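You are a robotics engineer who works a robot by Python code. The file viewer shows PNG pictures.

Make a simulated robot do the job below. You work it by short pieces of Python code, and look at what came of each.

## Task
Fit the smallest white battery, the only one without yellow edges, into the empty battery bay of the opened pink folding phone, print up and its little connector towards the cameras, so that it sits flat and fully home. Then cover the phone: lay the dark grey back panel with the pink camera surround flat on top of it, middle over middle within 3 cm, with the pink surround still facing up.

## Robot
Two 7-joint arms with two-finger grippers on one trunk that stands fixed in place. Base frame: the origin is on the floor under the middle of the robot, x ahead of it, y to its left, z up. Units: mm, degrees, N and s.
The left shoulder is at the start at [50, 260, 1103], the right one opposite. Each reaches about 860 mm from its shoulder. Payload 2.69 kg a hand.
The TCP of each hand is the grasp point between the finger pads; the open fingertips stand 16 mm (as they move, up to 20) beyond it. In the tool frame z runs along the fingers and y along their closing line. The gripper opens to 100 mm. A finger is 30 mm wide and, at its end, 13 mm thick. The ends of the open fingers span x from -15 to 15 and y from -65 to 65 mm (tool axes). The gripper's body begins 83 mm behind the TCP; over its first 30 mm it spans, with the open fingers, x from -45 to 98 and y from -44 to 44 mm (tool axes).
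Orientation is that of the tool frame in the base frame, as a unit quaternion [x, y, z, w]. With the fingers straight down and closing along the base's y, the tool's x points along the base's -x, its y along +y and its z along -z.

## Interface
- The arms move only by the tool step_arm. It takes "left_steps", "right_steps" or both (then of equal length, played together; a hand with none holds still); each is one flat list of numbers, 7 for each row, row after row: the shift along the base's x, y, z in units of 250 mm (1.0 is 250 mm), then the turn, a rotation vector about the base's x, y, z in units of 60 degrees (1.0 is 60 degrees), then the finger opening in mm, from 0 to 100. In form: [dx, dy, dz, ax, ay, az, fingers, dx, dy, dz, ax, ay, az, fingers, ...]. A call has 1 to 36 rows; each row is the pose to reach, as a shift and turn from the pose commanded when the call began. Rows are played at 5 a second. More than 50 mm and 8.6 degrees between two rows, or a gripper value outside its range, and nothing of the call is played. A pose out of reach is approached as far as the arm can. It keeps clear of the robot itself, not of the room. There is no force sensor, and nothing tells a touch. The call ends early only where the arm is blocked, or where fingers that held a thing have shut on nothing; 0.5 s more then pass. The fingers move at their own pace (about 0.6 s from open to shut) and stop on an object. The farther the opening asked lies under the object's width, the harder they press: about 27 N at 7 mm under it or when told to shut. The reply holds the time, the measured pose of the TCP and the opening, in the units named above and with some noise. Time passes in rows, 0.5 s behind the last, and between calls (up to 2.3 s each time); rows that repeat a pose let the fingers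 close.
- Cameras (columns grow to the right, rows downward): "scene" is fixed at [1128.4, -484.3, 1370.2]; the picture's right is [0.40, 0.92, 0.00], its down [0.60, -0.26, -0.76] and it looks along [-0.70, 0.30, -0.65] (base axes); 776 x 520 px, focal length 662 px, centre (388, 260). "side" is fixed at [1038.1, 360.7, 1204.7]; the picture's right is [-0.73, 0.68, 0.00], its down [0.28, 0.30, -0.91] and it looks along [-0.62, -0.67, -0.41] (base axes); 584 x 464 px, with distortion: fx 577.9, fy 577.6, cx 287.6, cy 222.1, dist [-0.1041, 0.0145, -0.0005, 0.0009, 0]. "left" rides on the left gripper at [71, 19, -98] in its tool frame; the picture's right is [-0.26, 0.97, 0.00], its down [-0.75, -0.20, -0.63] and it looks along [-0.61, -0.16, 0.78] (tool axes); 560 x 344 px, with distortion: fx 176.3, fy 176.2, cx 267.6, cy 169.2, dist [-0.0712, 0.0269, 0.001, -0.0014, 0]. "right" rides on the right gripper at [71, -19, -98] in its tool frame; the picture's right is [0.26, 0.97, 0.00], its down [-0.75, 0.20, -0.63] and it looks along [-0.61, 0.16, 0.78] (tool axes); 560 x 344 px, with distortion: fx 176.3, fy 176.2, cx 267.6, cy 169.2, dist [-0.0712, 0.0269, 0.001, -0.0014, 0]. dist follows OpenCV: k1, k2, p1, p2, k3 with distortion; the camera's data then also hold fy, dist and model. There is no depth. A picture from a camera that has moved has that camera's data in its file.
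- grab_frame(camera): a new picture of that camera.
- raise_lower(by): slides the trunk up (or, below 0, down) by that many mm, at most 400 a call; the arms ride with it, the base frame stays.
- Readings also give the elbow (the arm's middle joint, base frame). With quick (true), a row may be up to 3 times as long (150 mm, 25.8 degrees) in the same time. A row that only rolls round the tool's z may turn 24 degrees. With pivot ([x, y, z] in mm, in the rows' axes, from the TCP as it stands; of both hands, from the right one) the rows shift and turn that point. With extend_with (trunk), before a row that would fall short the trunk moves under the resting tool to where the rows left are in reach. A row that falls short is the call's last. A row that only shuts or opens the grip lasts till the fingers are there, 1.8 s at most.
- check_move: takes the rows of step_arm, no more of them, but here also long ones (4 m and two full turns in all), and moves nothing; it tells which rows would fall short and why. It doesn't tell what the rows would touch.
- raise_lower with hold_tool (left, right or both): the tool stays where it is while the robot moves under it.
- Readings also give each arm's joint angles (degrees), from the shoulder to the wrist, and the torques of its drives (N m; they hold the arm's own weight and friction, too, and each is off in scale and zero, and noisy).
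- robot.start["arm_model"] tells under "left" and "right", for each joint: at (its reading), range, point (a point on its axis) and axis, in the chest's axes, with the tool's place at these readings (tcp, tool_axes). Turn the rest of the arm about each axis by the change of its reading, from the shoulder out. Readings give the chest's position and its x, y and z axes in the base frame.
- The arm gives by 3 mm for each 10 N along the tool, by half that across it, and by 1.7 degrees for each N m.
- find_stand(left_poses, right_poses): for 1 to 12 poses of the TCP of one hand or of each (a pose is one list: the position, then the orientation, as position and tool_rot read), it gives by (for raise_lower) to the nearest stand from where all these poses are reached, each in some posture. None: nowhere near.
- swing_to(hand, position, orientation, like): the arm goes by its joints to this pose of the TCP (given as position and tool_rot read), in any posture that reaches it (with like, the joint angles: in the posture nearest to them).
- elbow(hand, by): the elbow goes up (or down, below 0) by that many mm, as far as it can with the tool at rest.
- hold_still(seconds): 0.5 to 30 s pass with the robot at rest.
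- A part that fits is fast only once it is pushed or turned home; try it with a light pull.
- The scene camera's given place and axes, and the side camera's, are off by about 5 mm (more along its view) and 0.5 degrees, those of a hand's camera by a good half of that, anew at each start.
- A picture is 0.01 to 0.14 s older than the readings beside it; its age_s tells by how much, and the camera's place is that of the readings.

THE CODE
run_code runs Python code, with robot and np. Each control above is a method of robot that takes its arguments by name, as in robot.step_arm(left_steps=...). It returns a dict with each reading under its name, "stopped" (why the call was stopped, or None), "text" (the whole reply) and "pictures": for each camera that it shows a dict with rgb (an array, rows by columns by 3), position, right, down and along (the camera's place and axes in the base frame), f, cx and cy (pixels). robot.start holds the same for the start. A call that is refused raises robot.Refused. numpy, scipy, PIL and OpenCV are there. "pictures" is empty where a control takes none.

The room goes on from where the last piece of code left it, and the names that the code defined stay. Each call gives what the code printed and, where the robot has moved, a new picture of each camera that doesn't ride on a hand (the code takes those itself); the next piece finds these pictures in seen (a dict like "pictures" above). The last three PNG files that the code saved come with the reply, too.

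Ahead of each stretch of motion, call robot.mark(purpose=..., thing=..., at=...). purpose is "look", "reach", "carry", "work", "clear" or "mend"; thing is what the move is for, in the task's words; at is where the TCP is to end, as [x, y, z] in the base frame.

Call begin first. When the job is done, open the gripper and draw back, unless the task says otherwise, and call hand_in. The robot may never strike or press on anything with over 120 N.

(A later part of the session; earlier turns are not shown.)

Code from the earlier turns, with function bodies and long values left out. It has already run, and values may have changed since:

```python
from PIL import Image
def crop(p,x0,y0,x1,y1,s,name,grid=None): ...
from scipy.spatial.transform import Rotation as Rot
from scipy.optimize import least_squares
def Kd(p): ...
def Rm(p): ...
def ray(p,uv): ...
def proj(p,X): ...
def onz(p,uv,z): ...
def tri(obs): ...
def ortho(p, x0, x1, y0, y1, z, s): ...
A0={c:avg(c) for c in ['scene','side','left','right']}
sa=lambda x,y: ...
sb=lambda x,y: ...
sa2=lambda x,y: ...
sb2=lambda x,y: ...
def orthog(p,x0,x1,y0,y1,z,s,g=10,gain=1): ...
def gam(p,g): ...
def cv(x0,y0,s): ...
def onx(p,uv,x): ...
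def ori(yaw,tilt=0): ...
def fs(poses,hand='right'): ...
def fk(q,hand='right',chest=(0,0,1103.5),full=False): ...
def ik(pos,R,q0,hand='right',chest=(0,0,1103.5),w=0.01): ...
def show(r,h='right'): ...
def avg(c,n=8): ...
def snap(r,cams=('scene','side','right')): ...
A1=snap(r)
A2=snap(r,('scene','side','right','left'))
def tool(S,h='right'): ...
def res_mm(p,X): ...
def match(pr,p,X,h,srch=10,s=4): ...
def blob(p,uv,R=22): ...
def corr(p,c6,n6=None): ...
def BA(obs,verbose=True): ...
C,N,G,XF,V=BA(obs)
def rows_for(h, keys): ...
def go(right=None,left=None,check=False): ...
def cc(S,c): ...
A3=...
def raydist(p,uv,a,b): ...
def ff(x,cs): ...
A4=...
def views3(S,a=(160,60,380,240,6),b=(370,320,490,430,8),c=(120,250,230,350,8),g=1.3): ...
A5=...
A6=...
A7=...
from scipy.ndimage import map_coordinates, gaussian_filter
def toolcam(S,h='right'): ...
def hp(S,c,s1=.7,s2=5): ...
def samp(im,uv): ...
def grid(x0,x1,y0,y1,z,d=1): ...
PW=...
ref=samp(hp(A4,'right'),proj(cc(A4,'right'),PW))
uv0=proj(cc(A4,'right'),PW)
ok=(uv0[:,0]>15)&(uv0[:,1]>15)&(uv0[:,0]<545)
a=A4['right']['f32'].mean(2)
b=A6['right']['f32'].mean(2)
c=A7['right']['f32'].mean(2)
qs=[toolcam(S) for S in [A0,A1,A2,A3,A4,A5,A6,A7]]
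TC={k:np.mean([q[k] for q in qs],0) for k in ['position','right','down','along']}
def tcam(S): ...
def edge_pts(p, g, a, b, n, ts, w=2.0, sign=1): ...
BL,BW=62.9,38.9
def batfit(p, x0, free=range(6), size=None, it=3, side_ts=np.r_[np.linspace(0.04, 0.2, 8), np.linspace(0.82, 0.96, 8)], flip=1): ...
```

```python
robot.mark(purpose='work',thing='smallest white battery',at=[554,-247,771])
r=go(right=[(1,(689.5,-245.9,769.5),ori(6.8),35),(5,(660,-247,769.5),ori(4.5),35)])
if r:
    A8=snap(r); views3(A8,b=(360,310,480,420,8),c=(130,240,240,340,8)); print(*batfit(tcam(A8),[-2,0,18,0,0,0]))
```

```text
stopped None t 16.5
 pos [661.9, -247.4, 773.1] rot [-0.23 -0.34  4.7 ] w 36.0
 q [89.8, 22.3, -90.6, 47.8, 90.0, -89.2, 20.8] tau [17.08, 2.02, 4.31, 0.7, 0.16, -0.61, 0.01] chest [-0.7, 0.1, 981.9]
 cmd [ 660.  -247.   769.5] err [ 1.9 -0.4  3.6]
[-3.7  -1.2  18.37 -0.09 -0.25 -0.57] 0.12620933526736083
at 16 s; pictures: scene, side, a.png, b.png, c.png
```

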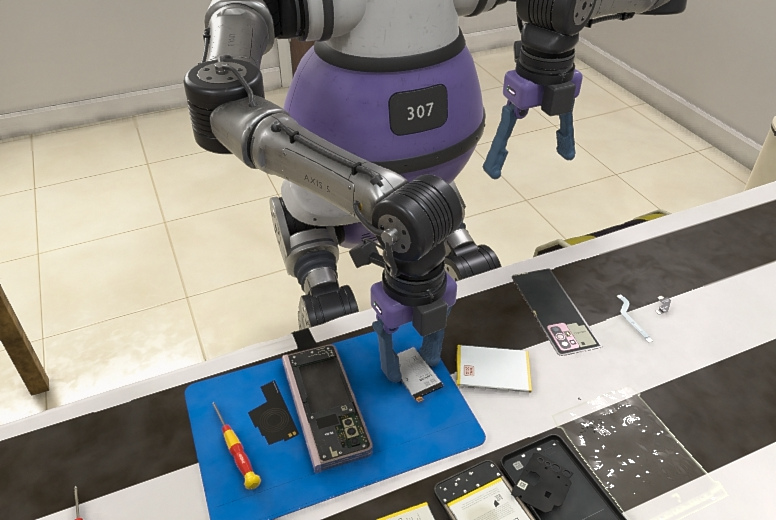

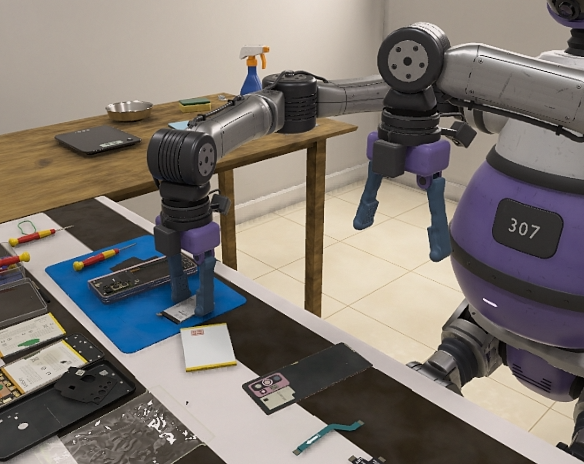

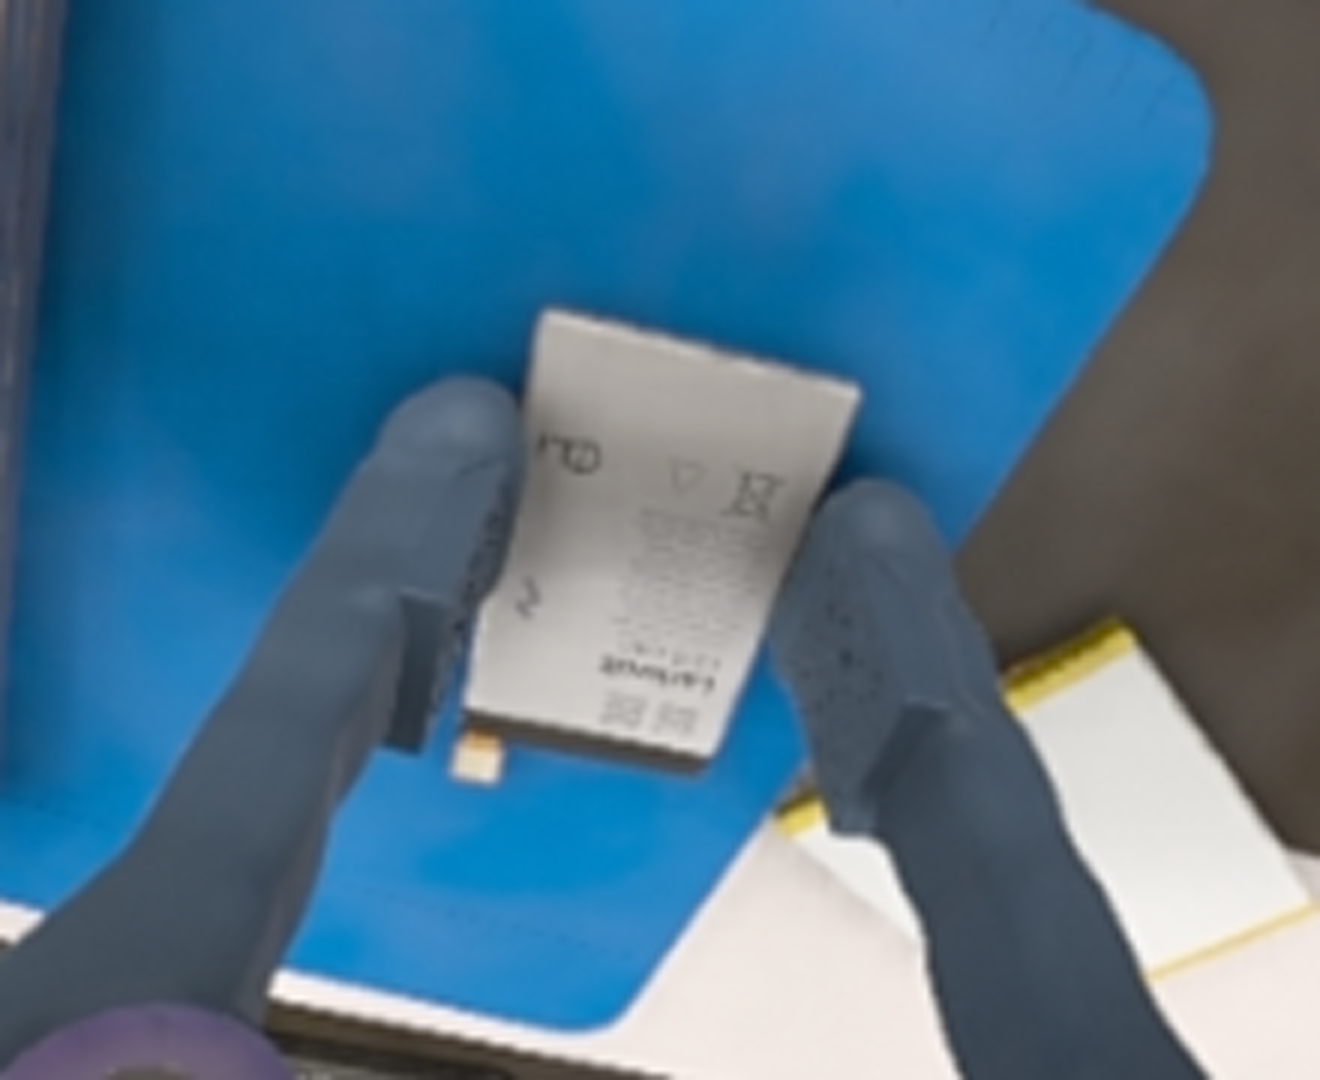

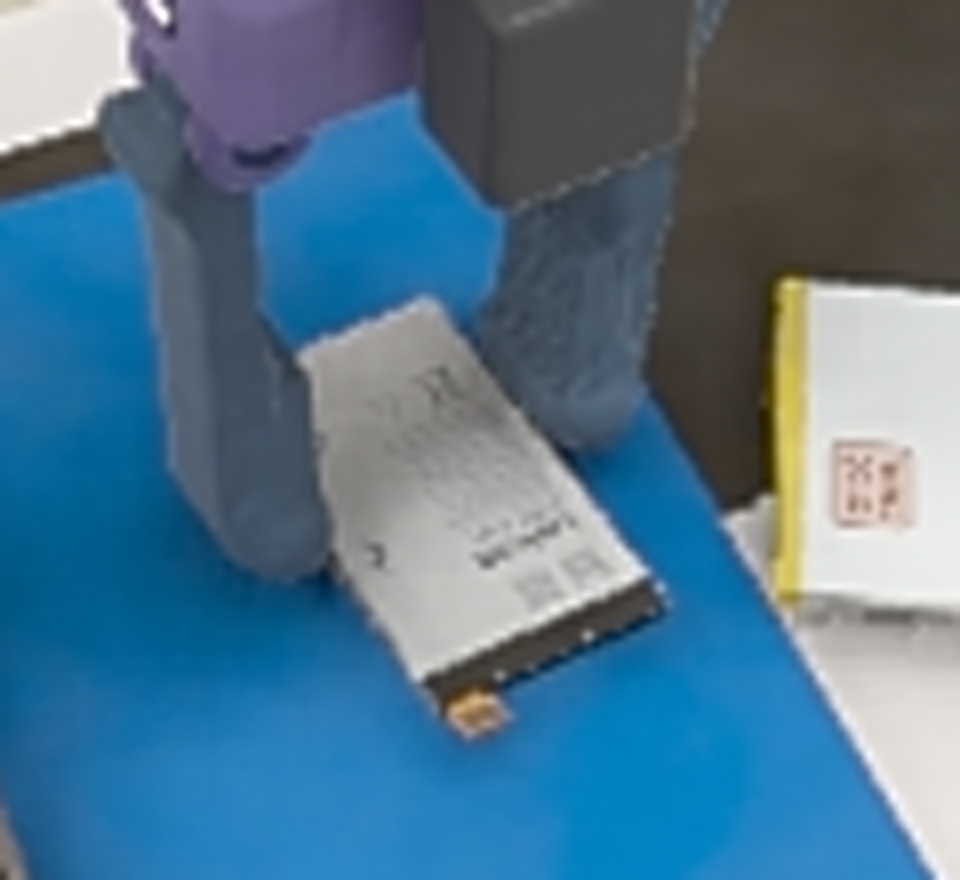

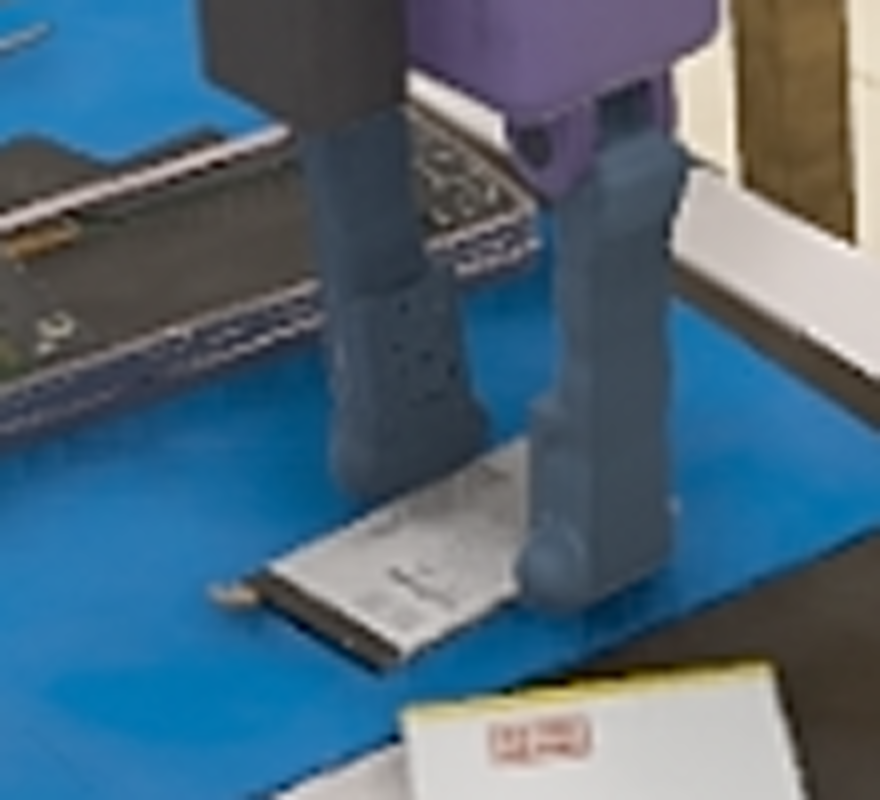

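```python
Image.fromarray(np.vstack([orthog(V[c],520,600,-380,40,747,3.5,g=10,gain=.6) for c in ['scene','side','r0','r1','r2','l2']])).save('a.png')
crop(A2['left'],100,70,460,190,4,'b.png')
crop(A2['right'],220,0,560,110,4,'c.png')
```

```text
at 16 s; pictures: a.png, b.png, c.png
```

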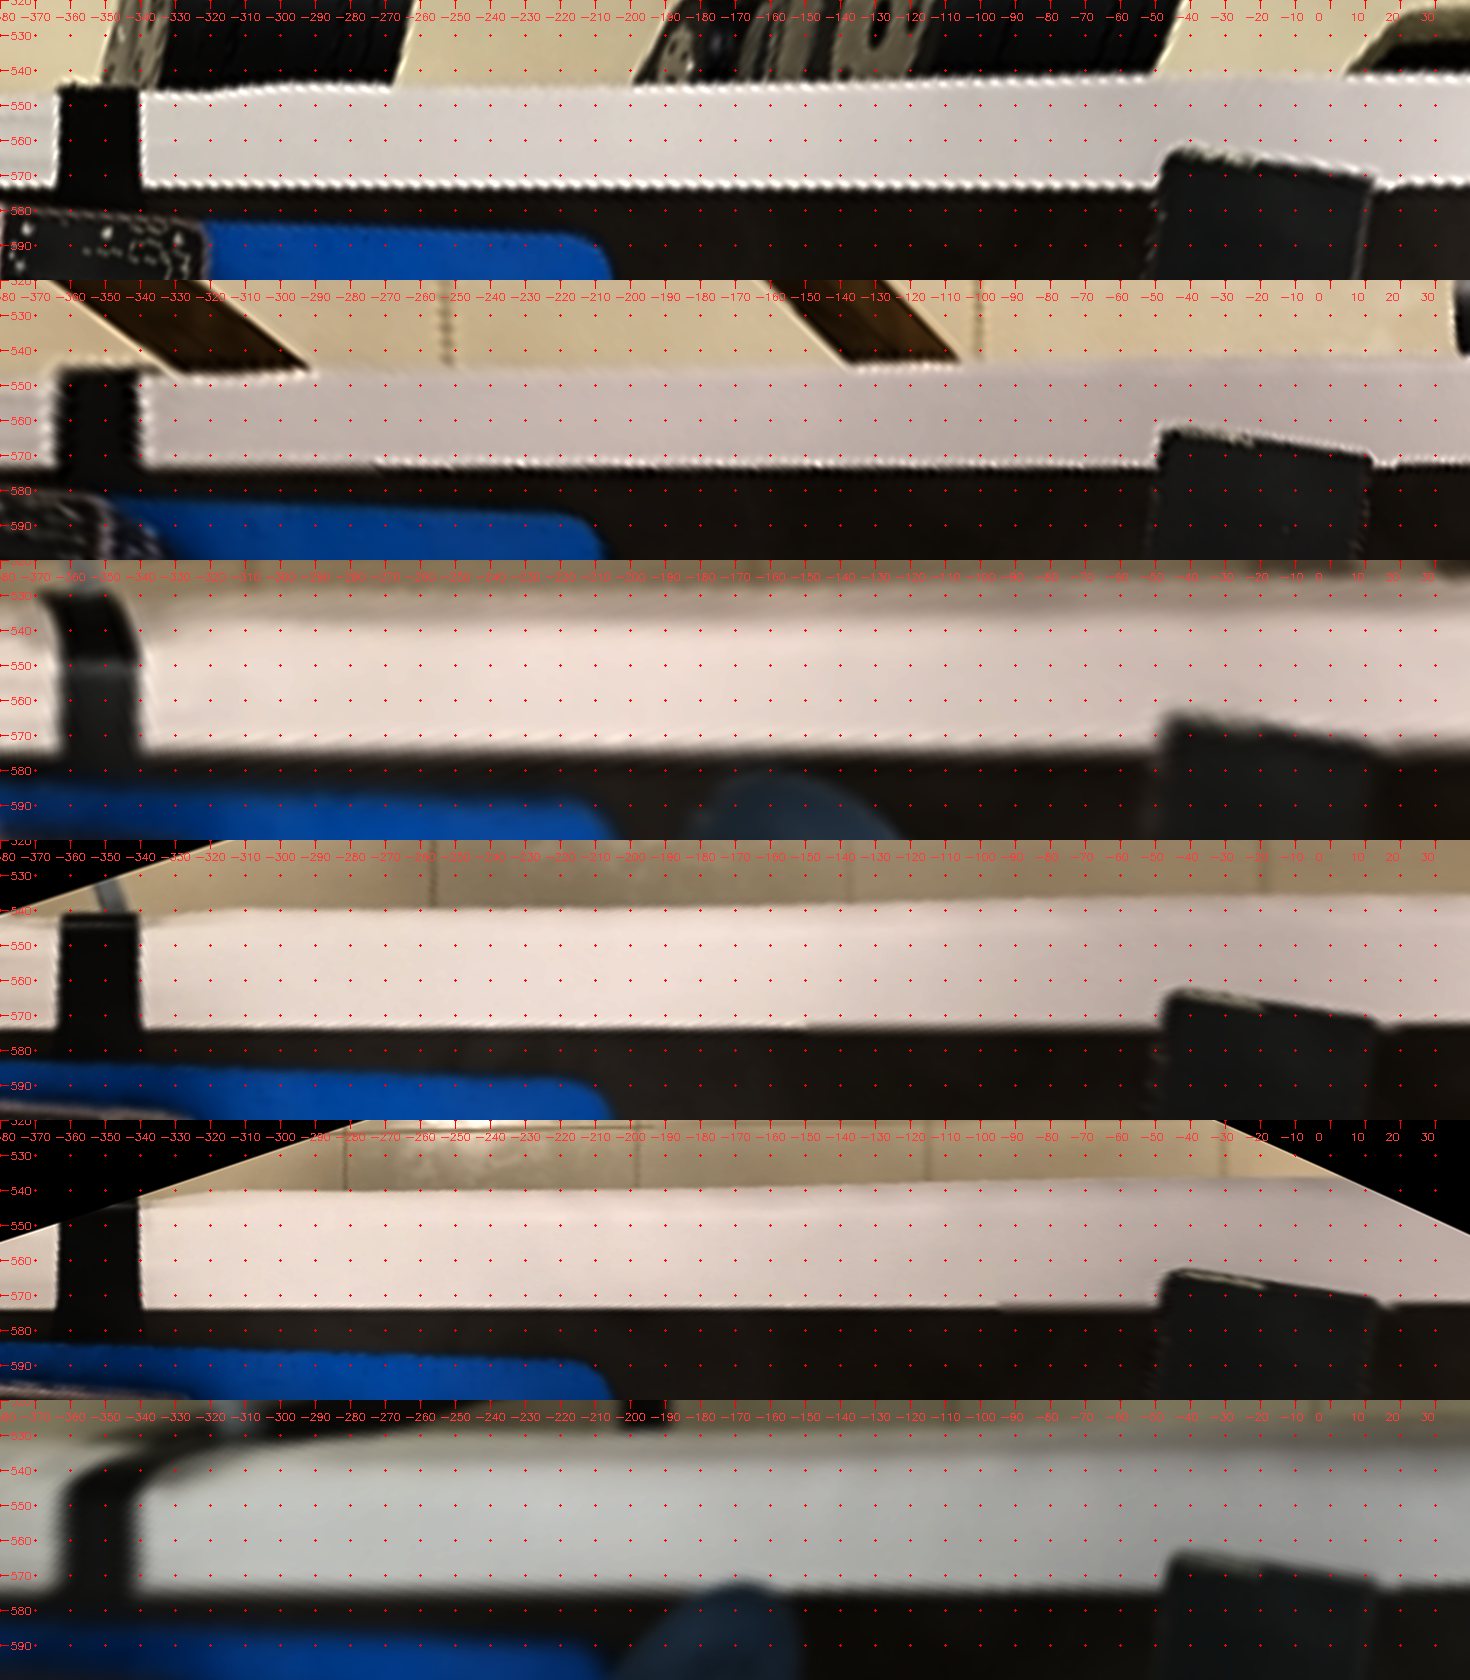

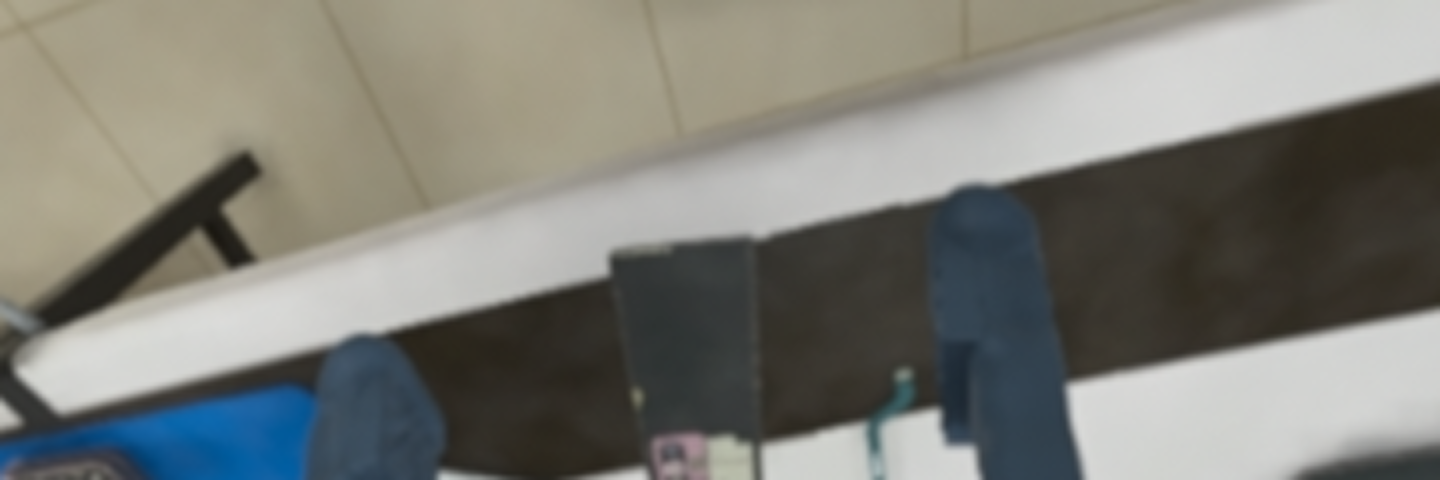

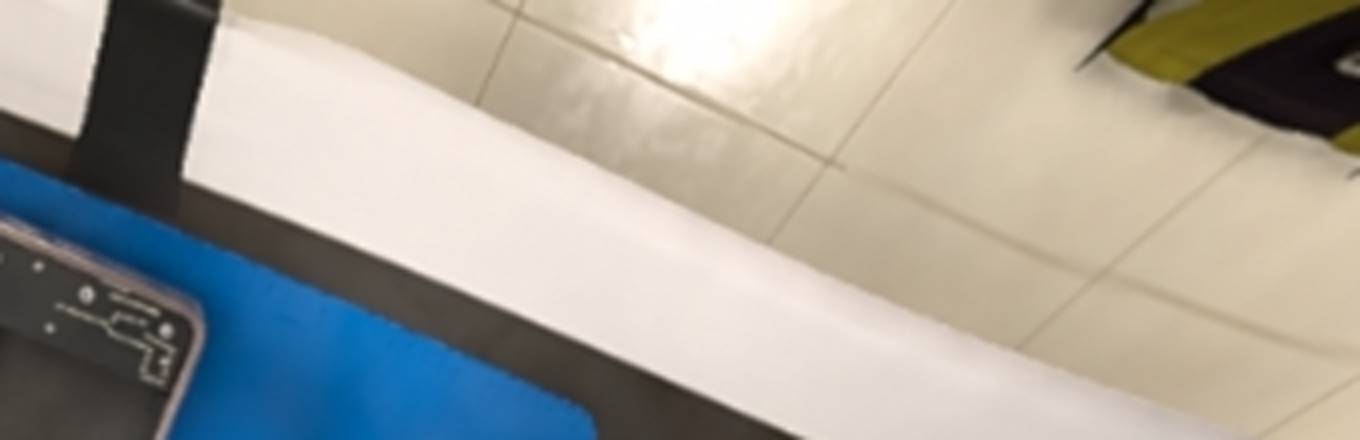

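```python
r=go(right=[(1,(656,-247,769.5),ori(4.3),33),(7,(595,-247,769.3),ori(1),33),(11,(560,-247,767.5),ori(0),33)])
def batworld(S,x):
    t,R=tool(S); return t+R.apply(x[:3]+np.array([-2.3,0,0]))
if r:
    A9=snap(r); views3(A9,b=(325,265,445,375,8),c=(175,210,285,310,8)); x,e=batfit(tcam(A9),[-6,0,19,0,0,0],it=4); print(x,e,batworld(A9,x))
```

```text
stopped None t 18.9
 pos [561.9, -247.3, 772.1] rot [ 0.   -0.8   0.11] w 33.3
 q [89.1, 39.8, -90.0, 84.0, 88.8, -88.8, 44.1] tau [11.28, 2.17, 4.07, 2.07, 0.57, -0.6, 0.02] chest [-0.3, -0.5, 985.4]
 cmd [ 560.  -247.   767.5] err [ 1.9 -0.3  4.6]
[-8.19 -0.41 20.12  0.51 -2.51 -0.43] 0.2492921969815863 [ 572.67 -247.69  752.13]
at 19 s; pictures: scene, side, a.png, b.png, c.png
```

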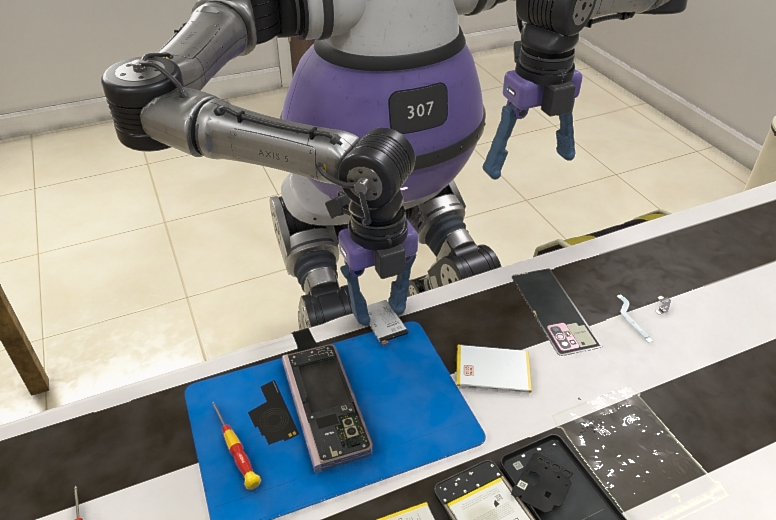

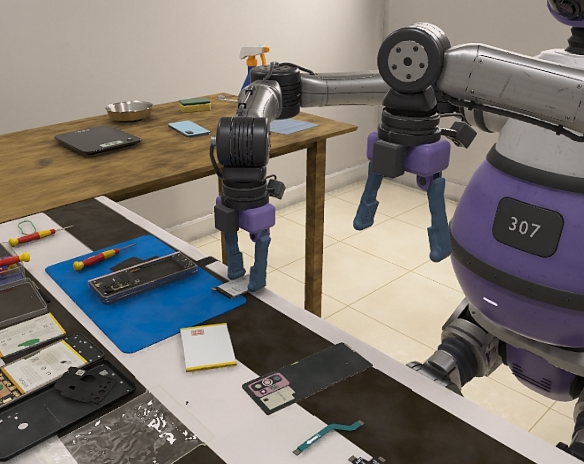

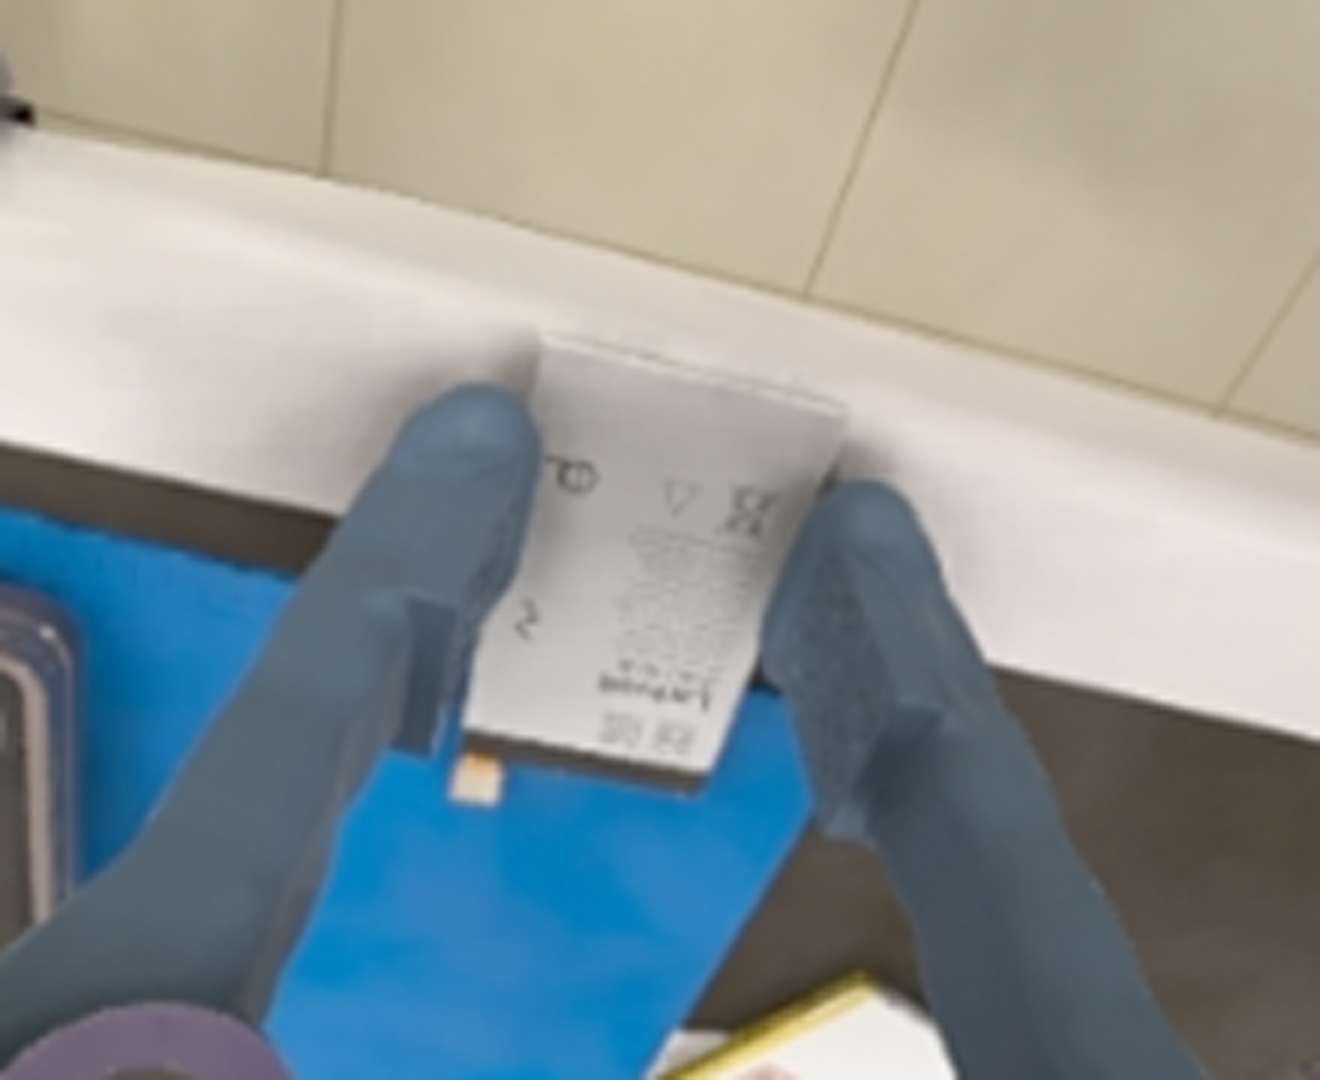

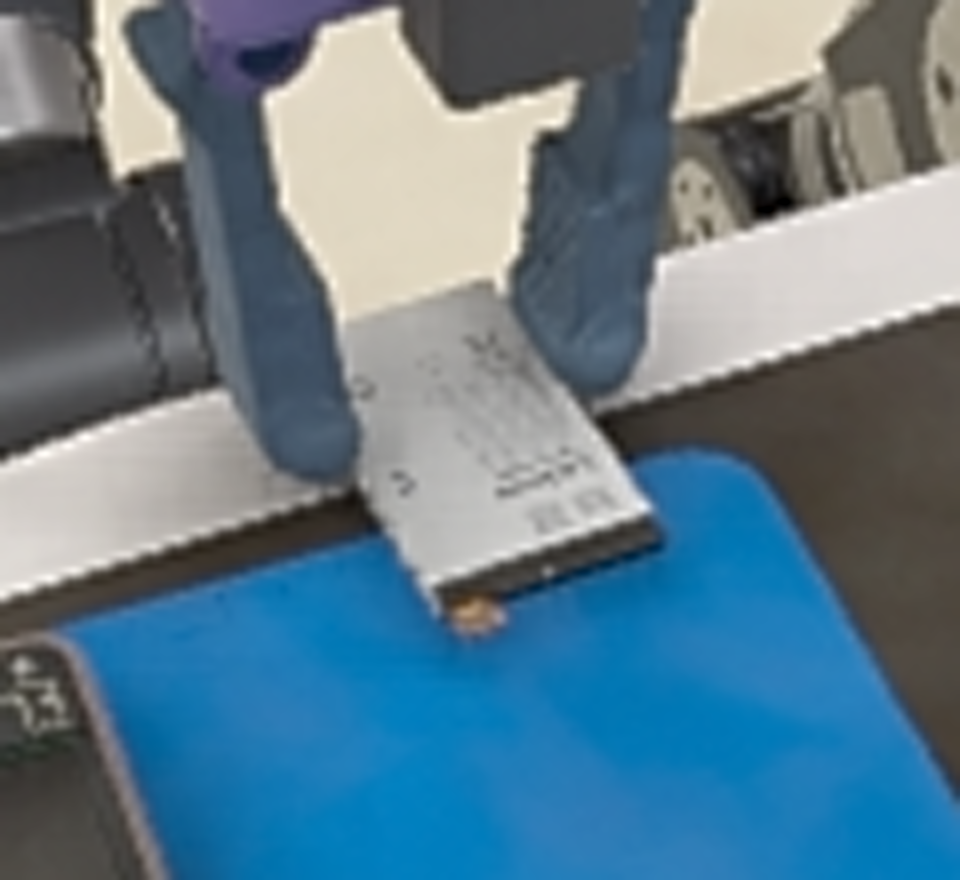

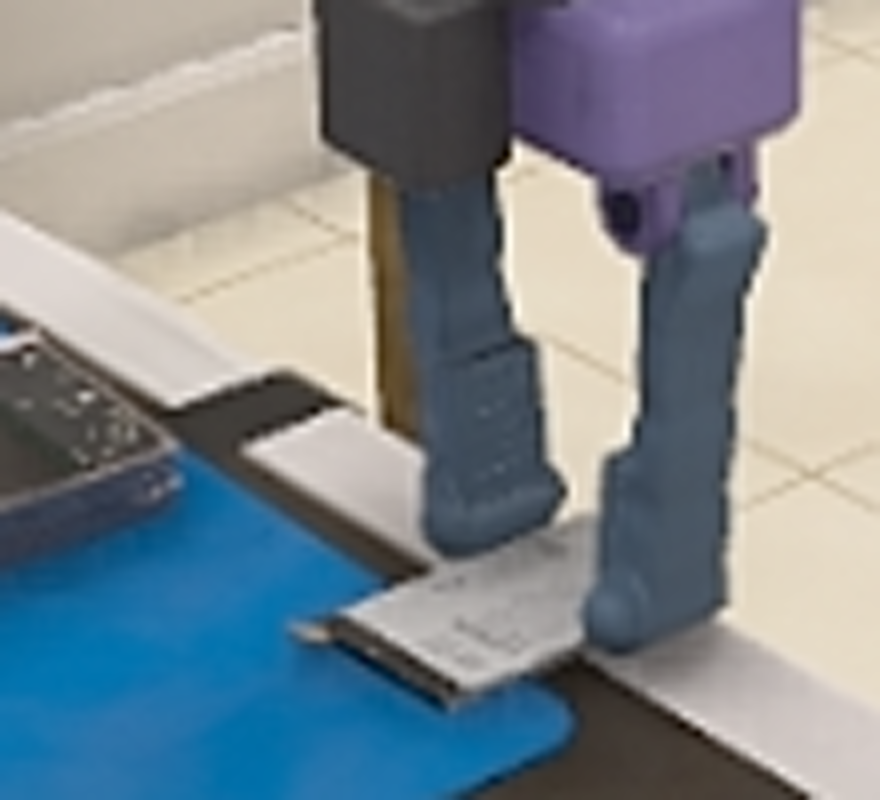

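```python
r=go(right=[(4,(544,-247,768),ori(0),33),(5,(544,-247,771),ori(0),42),(6,(543,-247.2,774),ori(0,.5),50),(9,(530,-247.6,773),ori(0,2),50)])
if r:
    A10=snap(r); views3(A10,b=(315,250,435,360,8),c=(185,205,295,305,8),g=1)
    Image.fromarray(np.hstack([orthog(cc(A10,c),505,610,-282,-212,751,7) for c in ['scene','side','right']])).save('c.png')
```

```text
stopped None t 21.0
 pos [530.4, -247.3, 773.7] rot [ 0.   -1.95 -0.11] w 49.8
 q [88.8, 44.4, -89.5, 93.8, 87.5, -88.5, 49.6] tau [16.54, 1.48, 7.37, 1.05, -0.2, 0.07, -0.05] chest [0.1, -0.7, 985.4]
 cmd [ 530.  -247.6  773. ] err [0.4 0.3 0.7]
at 21 s; pictures: scene, side, a.png, b.png, c.png
```

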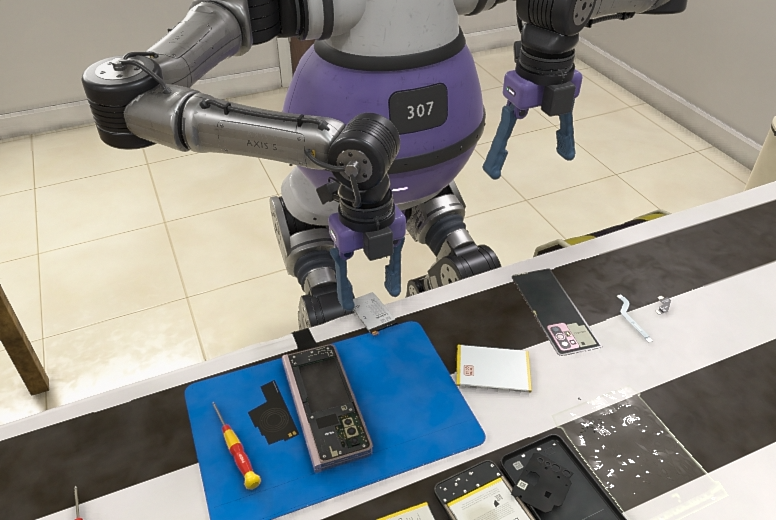

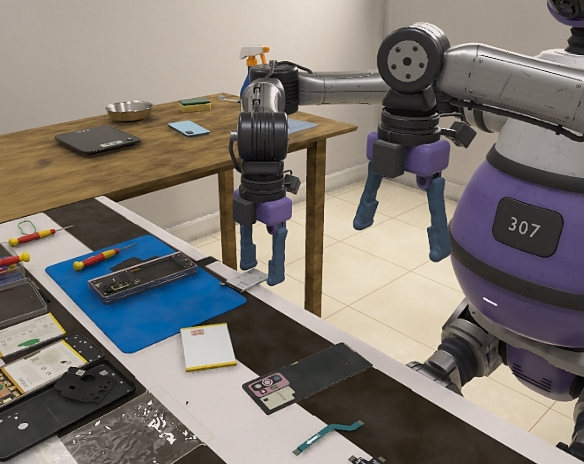

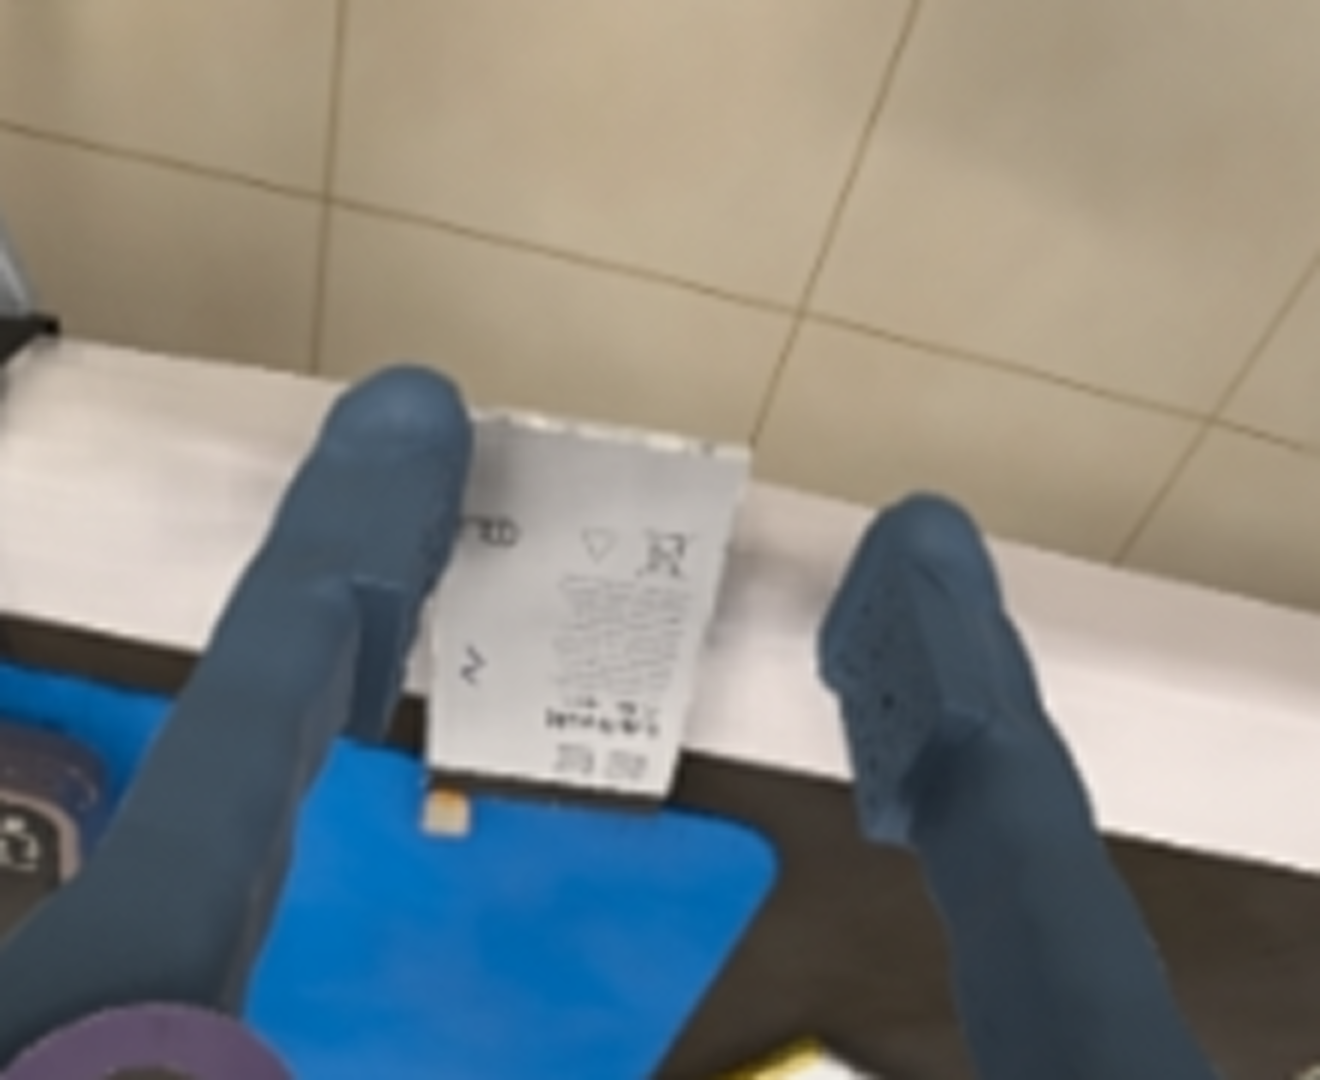

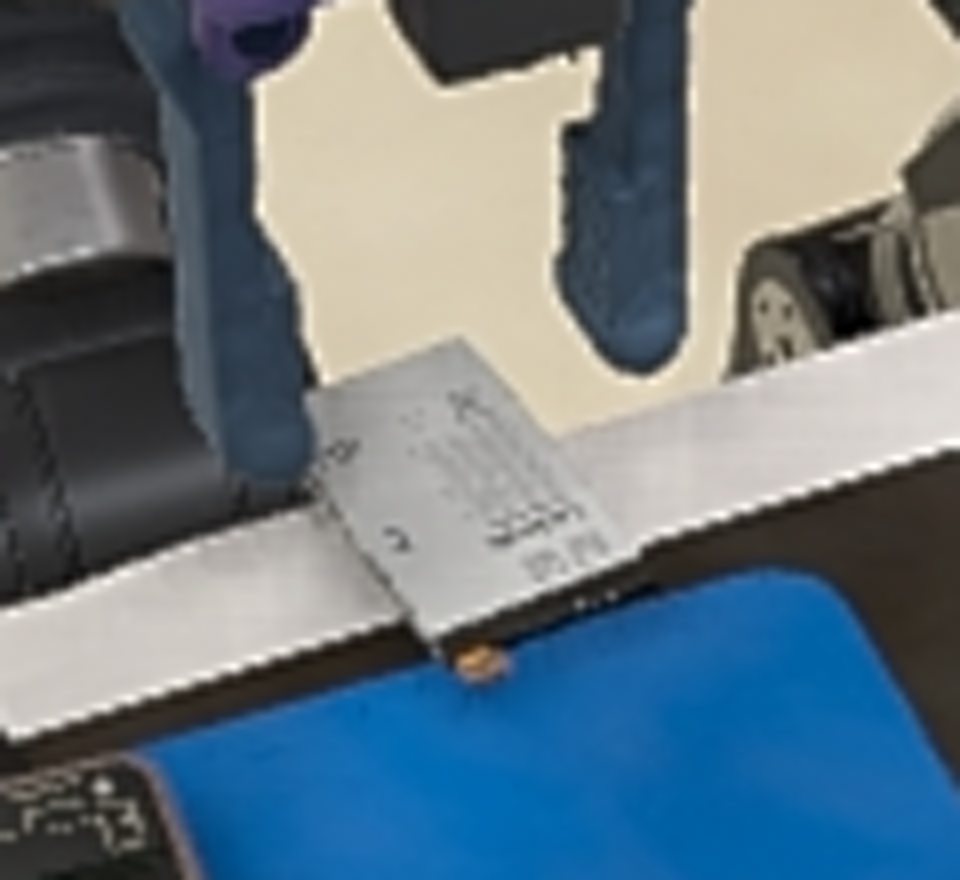

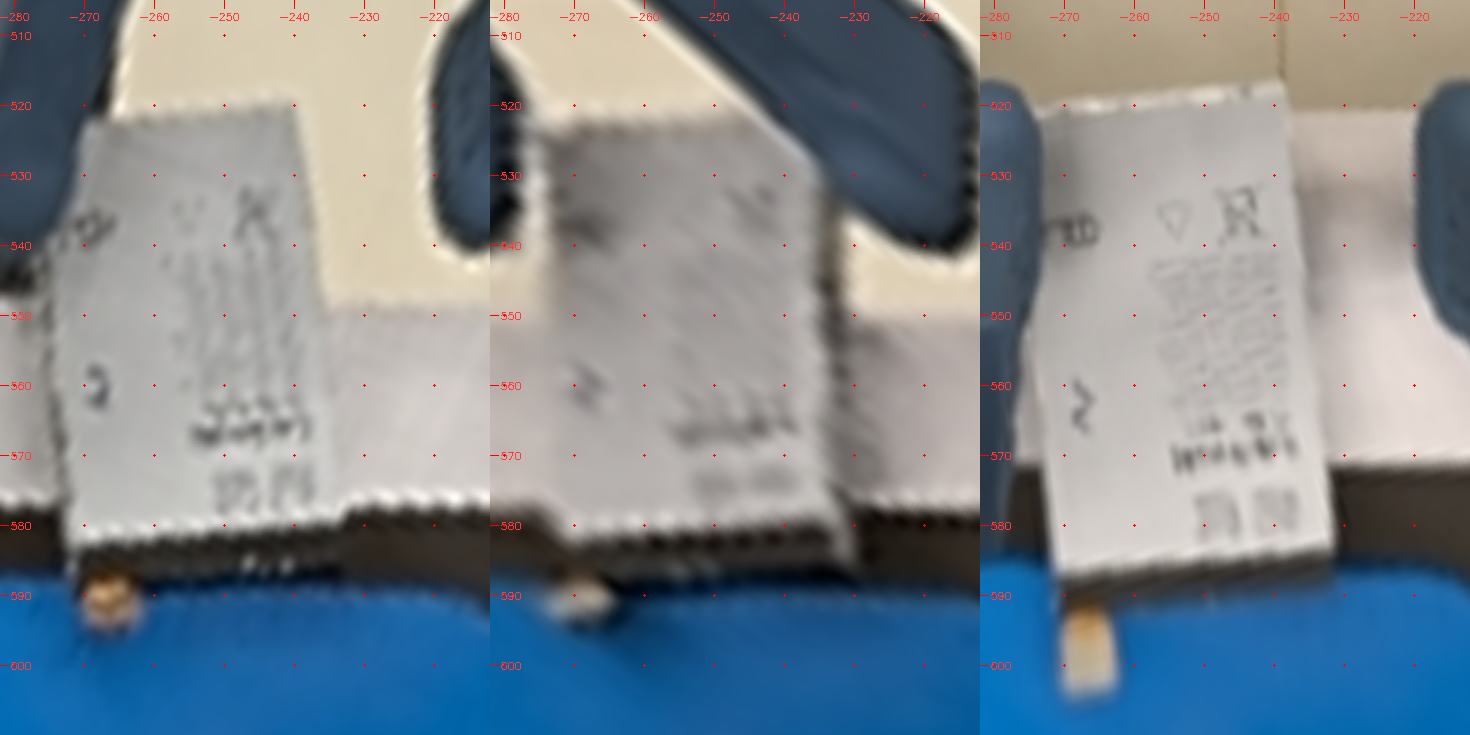

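```python
x10,e=batfit(tcam(A10),[-20,-8,24,0,-3,-6],it=5,side_ts=np.linspace(.55,.95,14)); print(x10,e,batworld(A10,x10))
pc=[cc(A10,c) for c in ['scene','side','right']]
def o2(p,i,c,r_): return proj(p,[505+r_/7,-282+(c-490*i)/7,751])
for n,pts in [('bin',[(253,212),(755,213),(1238,213)]),('S',[(97,388),(585,383),(1083,405)]),('text',[(251,434),(735,431),(1234,453)]),('cornerL',[(343,519),(833,520),(1334,547)]),('cornerR',[(72,546),(566,540),(1058,577)]),('nearL',[(296,103),None,(1283,92)])]:
    print(n,*tri([(pc[i],o2(pc[i],i,*q)) for i,q in enumerate(pts) if q]))
crop(A10['side'],205,245,285,305,14,'a.png')
crop(A10['right'],215,110,305,210,12,'b.png')
A10['left']=avg('left',8); crop(A10['left'],70,130,170,200,12,'c.png')
```

```text
[-23.1   -6.05  28.86   2.71  -7.21  -2.83] 0.46010415520048165 [ 556.75 -253.4   745.72]
bin [ 535.07 -245.24  750.69] [array([ 0.4, -0.1]), array([-0.3, -0.2]), array([ 0. , -0.6])]
S [ 561.11 -267.62  752.02] [array([ 0.5, -0.3]), array([-0.4, -0.1]), array([-0.2, -0.7])]
text [ 567.92 -246.06  752.16] [array([ 0.3, -0.2]), array([-0.3, -0.1]), array([ 0. , -0.5])]
cornerL [ 580.42 -232.46  752.35] [array([ 0.8, -0.2]), array([-0.4, -0.4]), array([-0.3, -0.9])]
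cornerR [ 583.9  -270.92  752.44] [array([ 0.8, -0.5]), array([-0.9, -0.4]), array([ 0.1, -1.3])]
nearL [ 518.61 -238.87  749.95] [array([ 0.3, -0.1]), array([-0.5, -0.2])]
at 21 s; pictures: a.png, b.png, c.png
```

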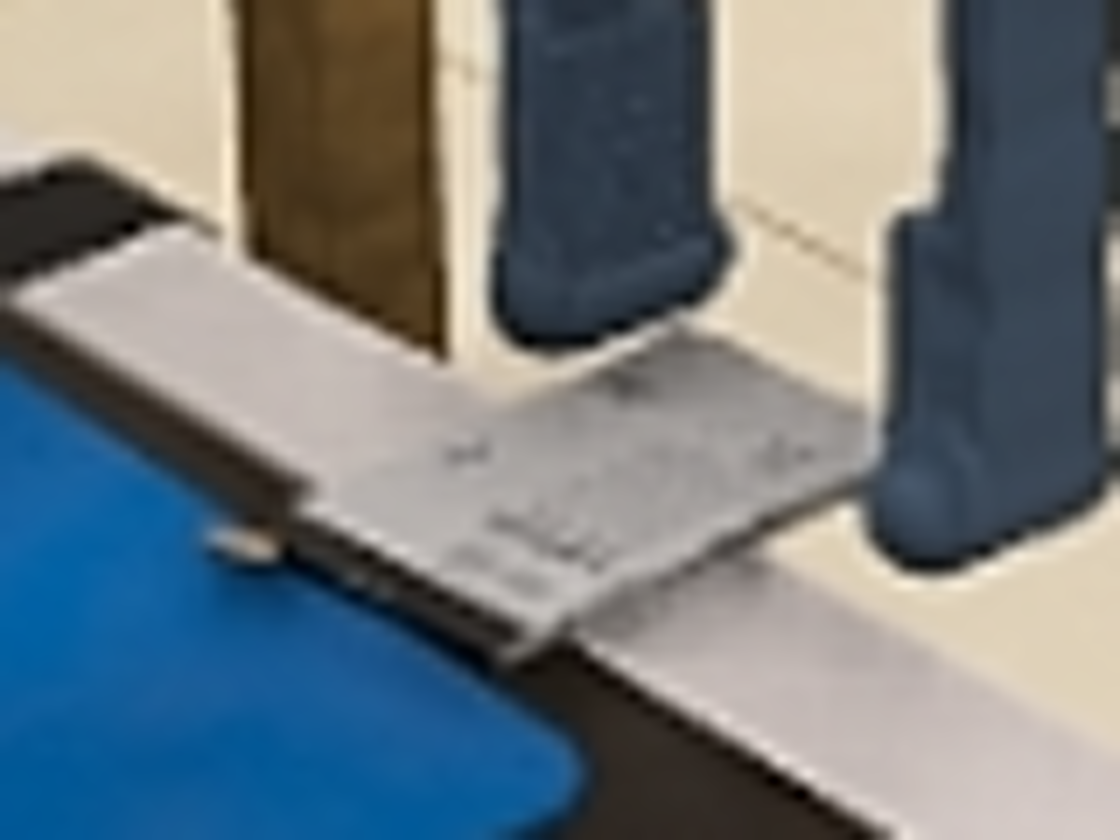

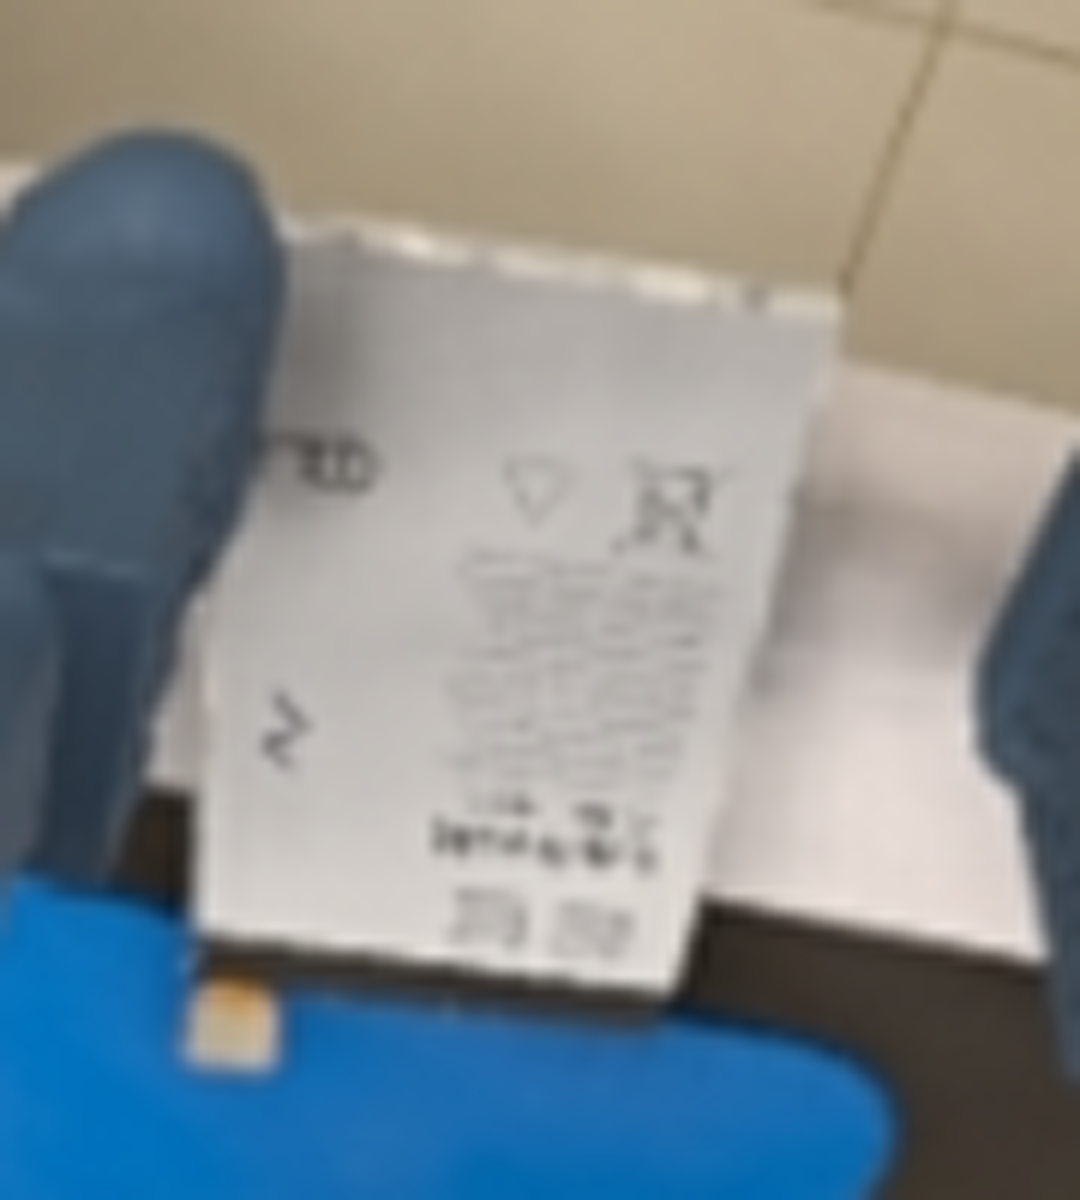

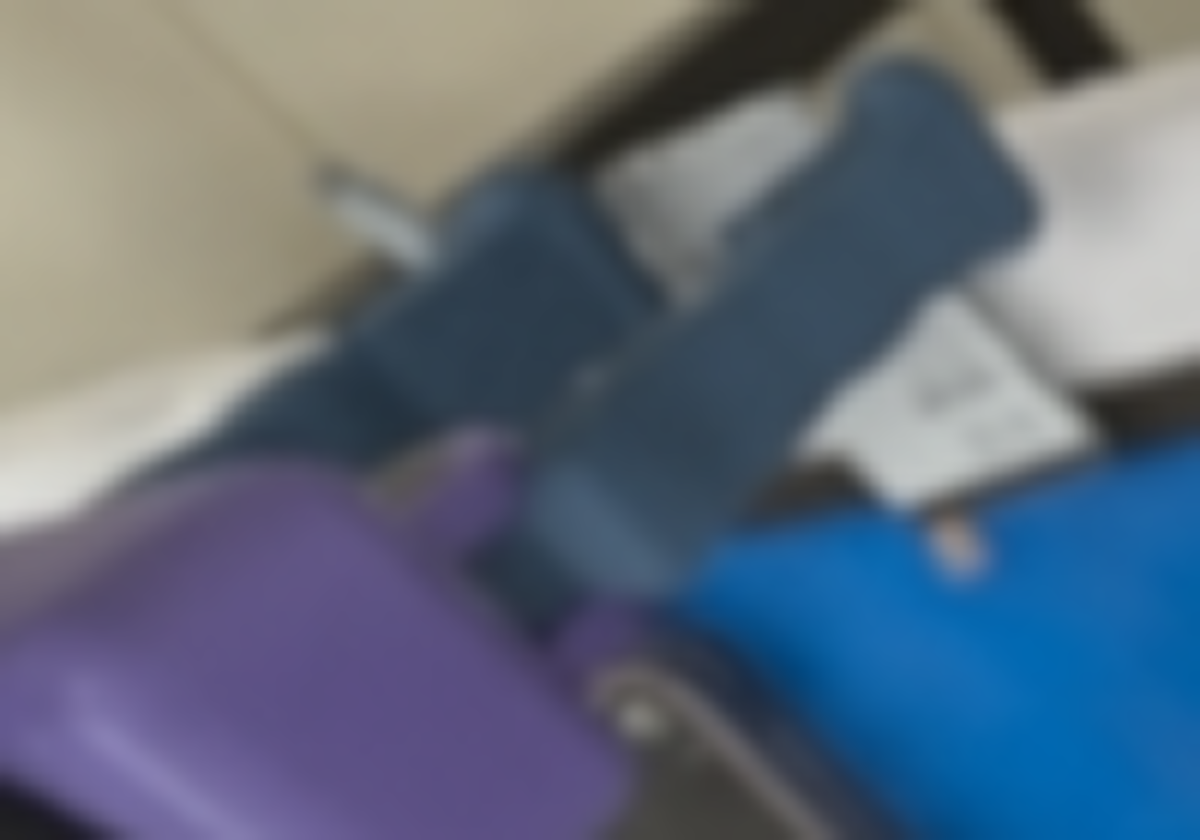

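```python
robot.mark(purpose='reach',thing='smallest white battery',at=[529.5,-256.5,765.5])
r=go(right=[(3,(529.7,-256,773),ori(5.5,2.3),54),(6,(529.5,-256.5,765.5),ori(6,2.3),54)])
if r:
    A11=snap(r); views3(A11,b=(315,250,435,360,8),c=(200,230,290,305,12),g=1)
```

```text
stopped None t 22.5
 pos [529.4, -256.7, 769.6] rot [-0.34 -2.29  6.08] w 54.0
 q [88.2, 45.7, -89.4, 94.3, 86.8, -88.0, 42.5] tau [13.12, 1.34, 5.18, 1.1, -0.17, 0.65, -0.16] chest [-0.5, -0.5, 985.6]
 cmd [ 529.5 -256.5  765.5] err [-0.1 -0.2  4.1]
at 22 s; pictures: scene, side, a.png, b.png, c.png
```

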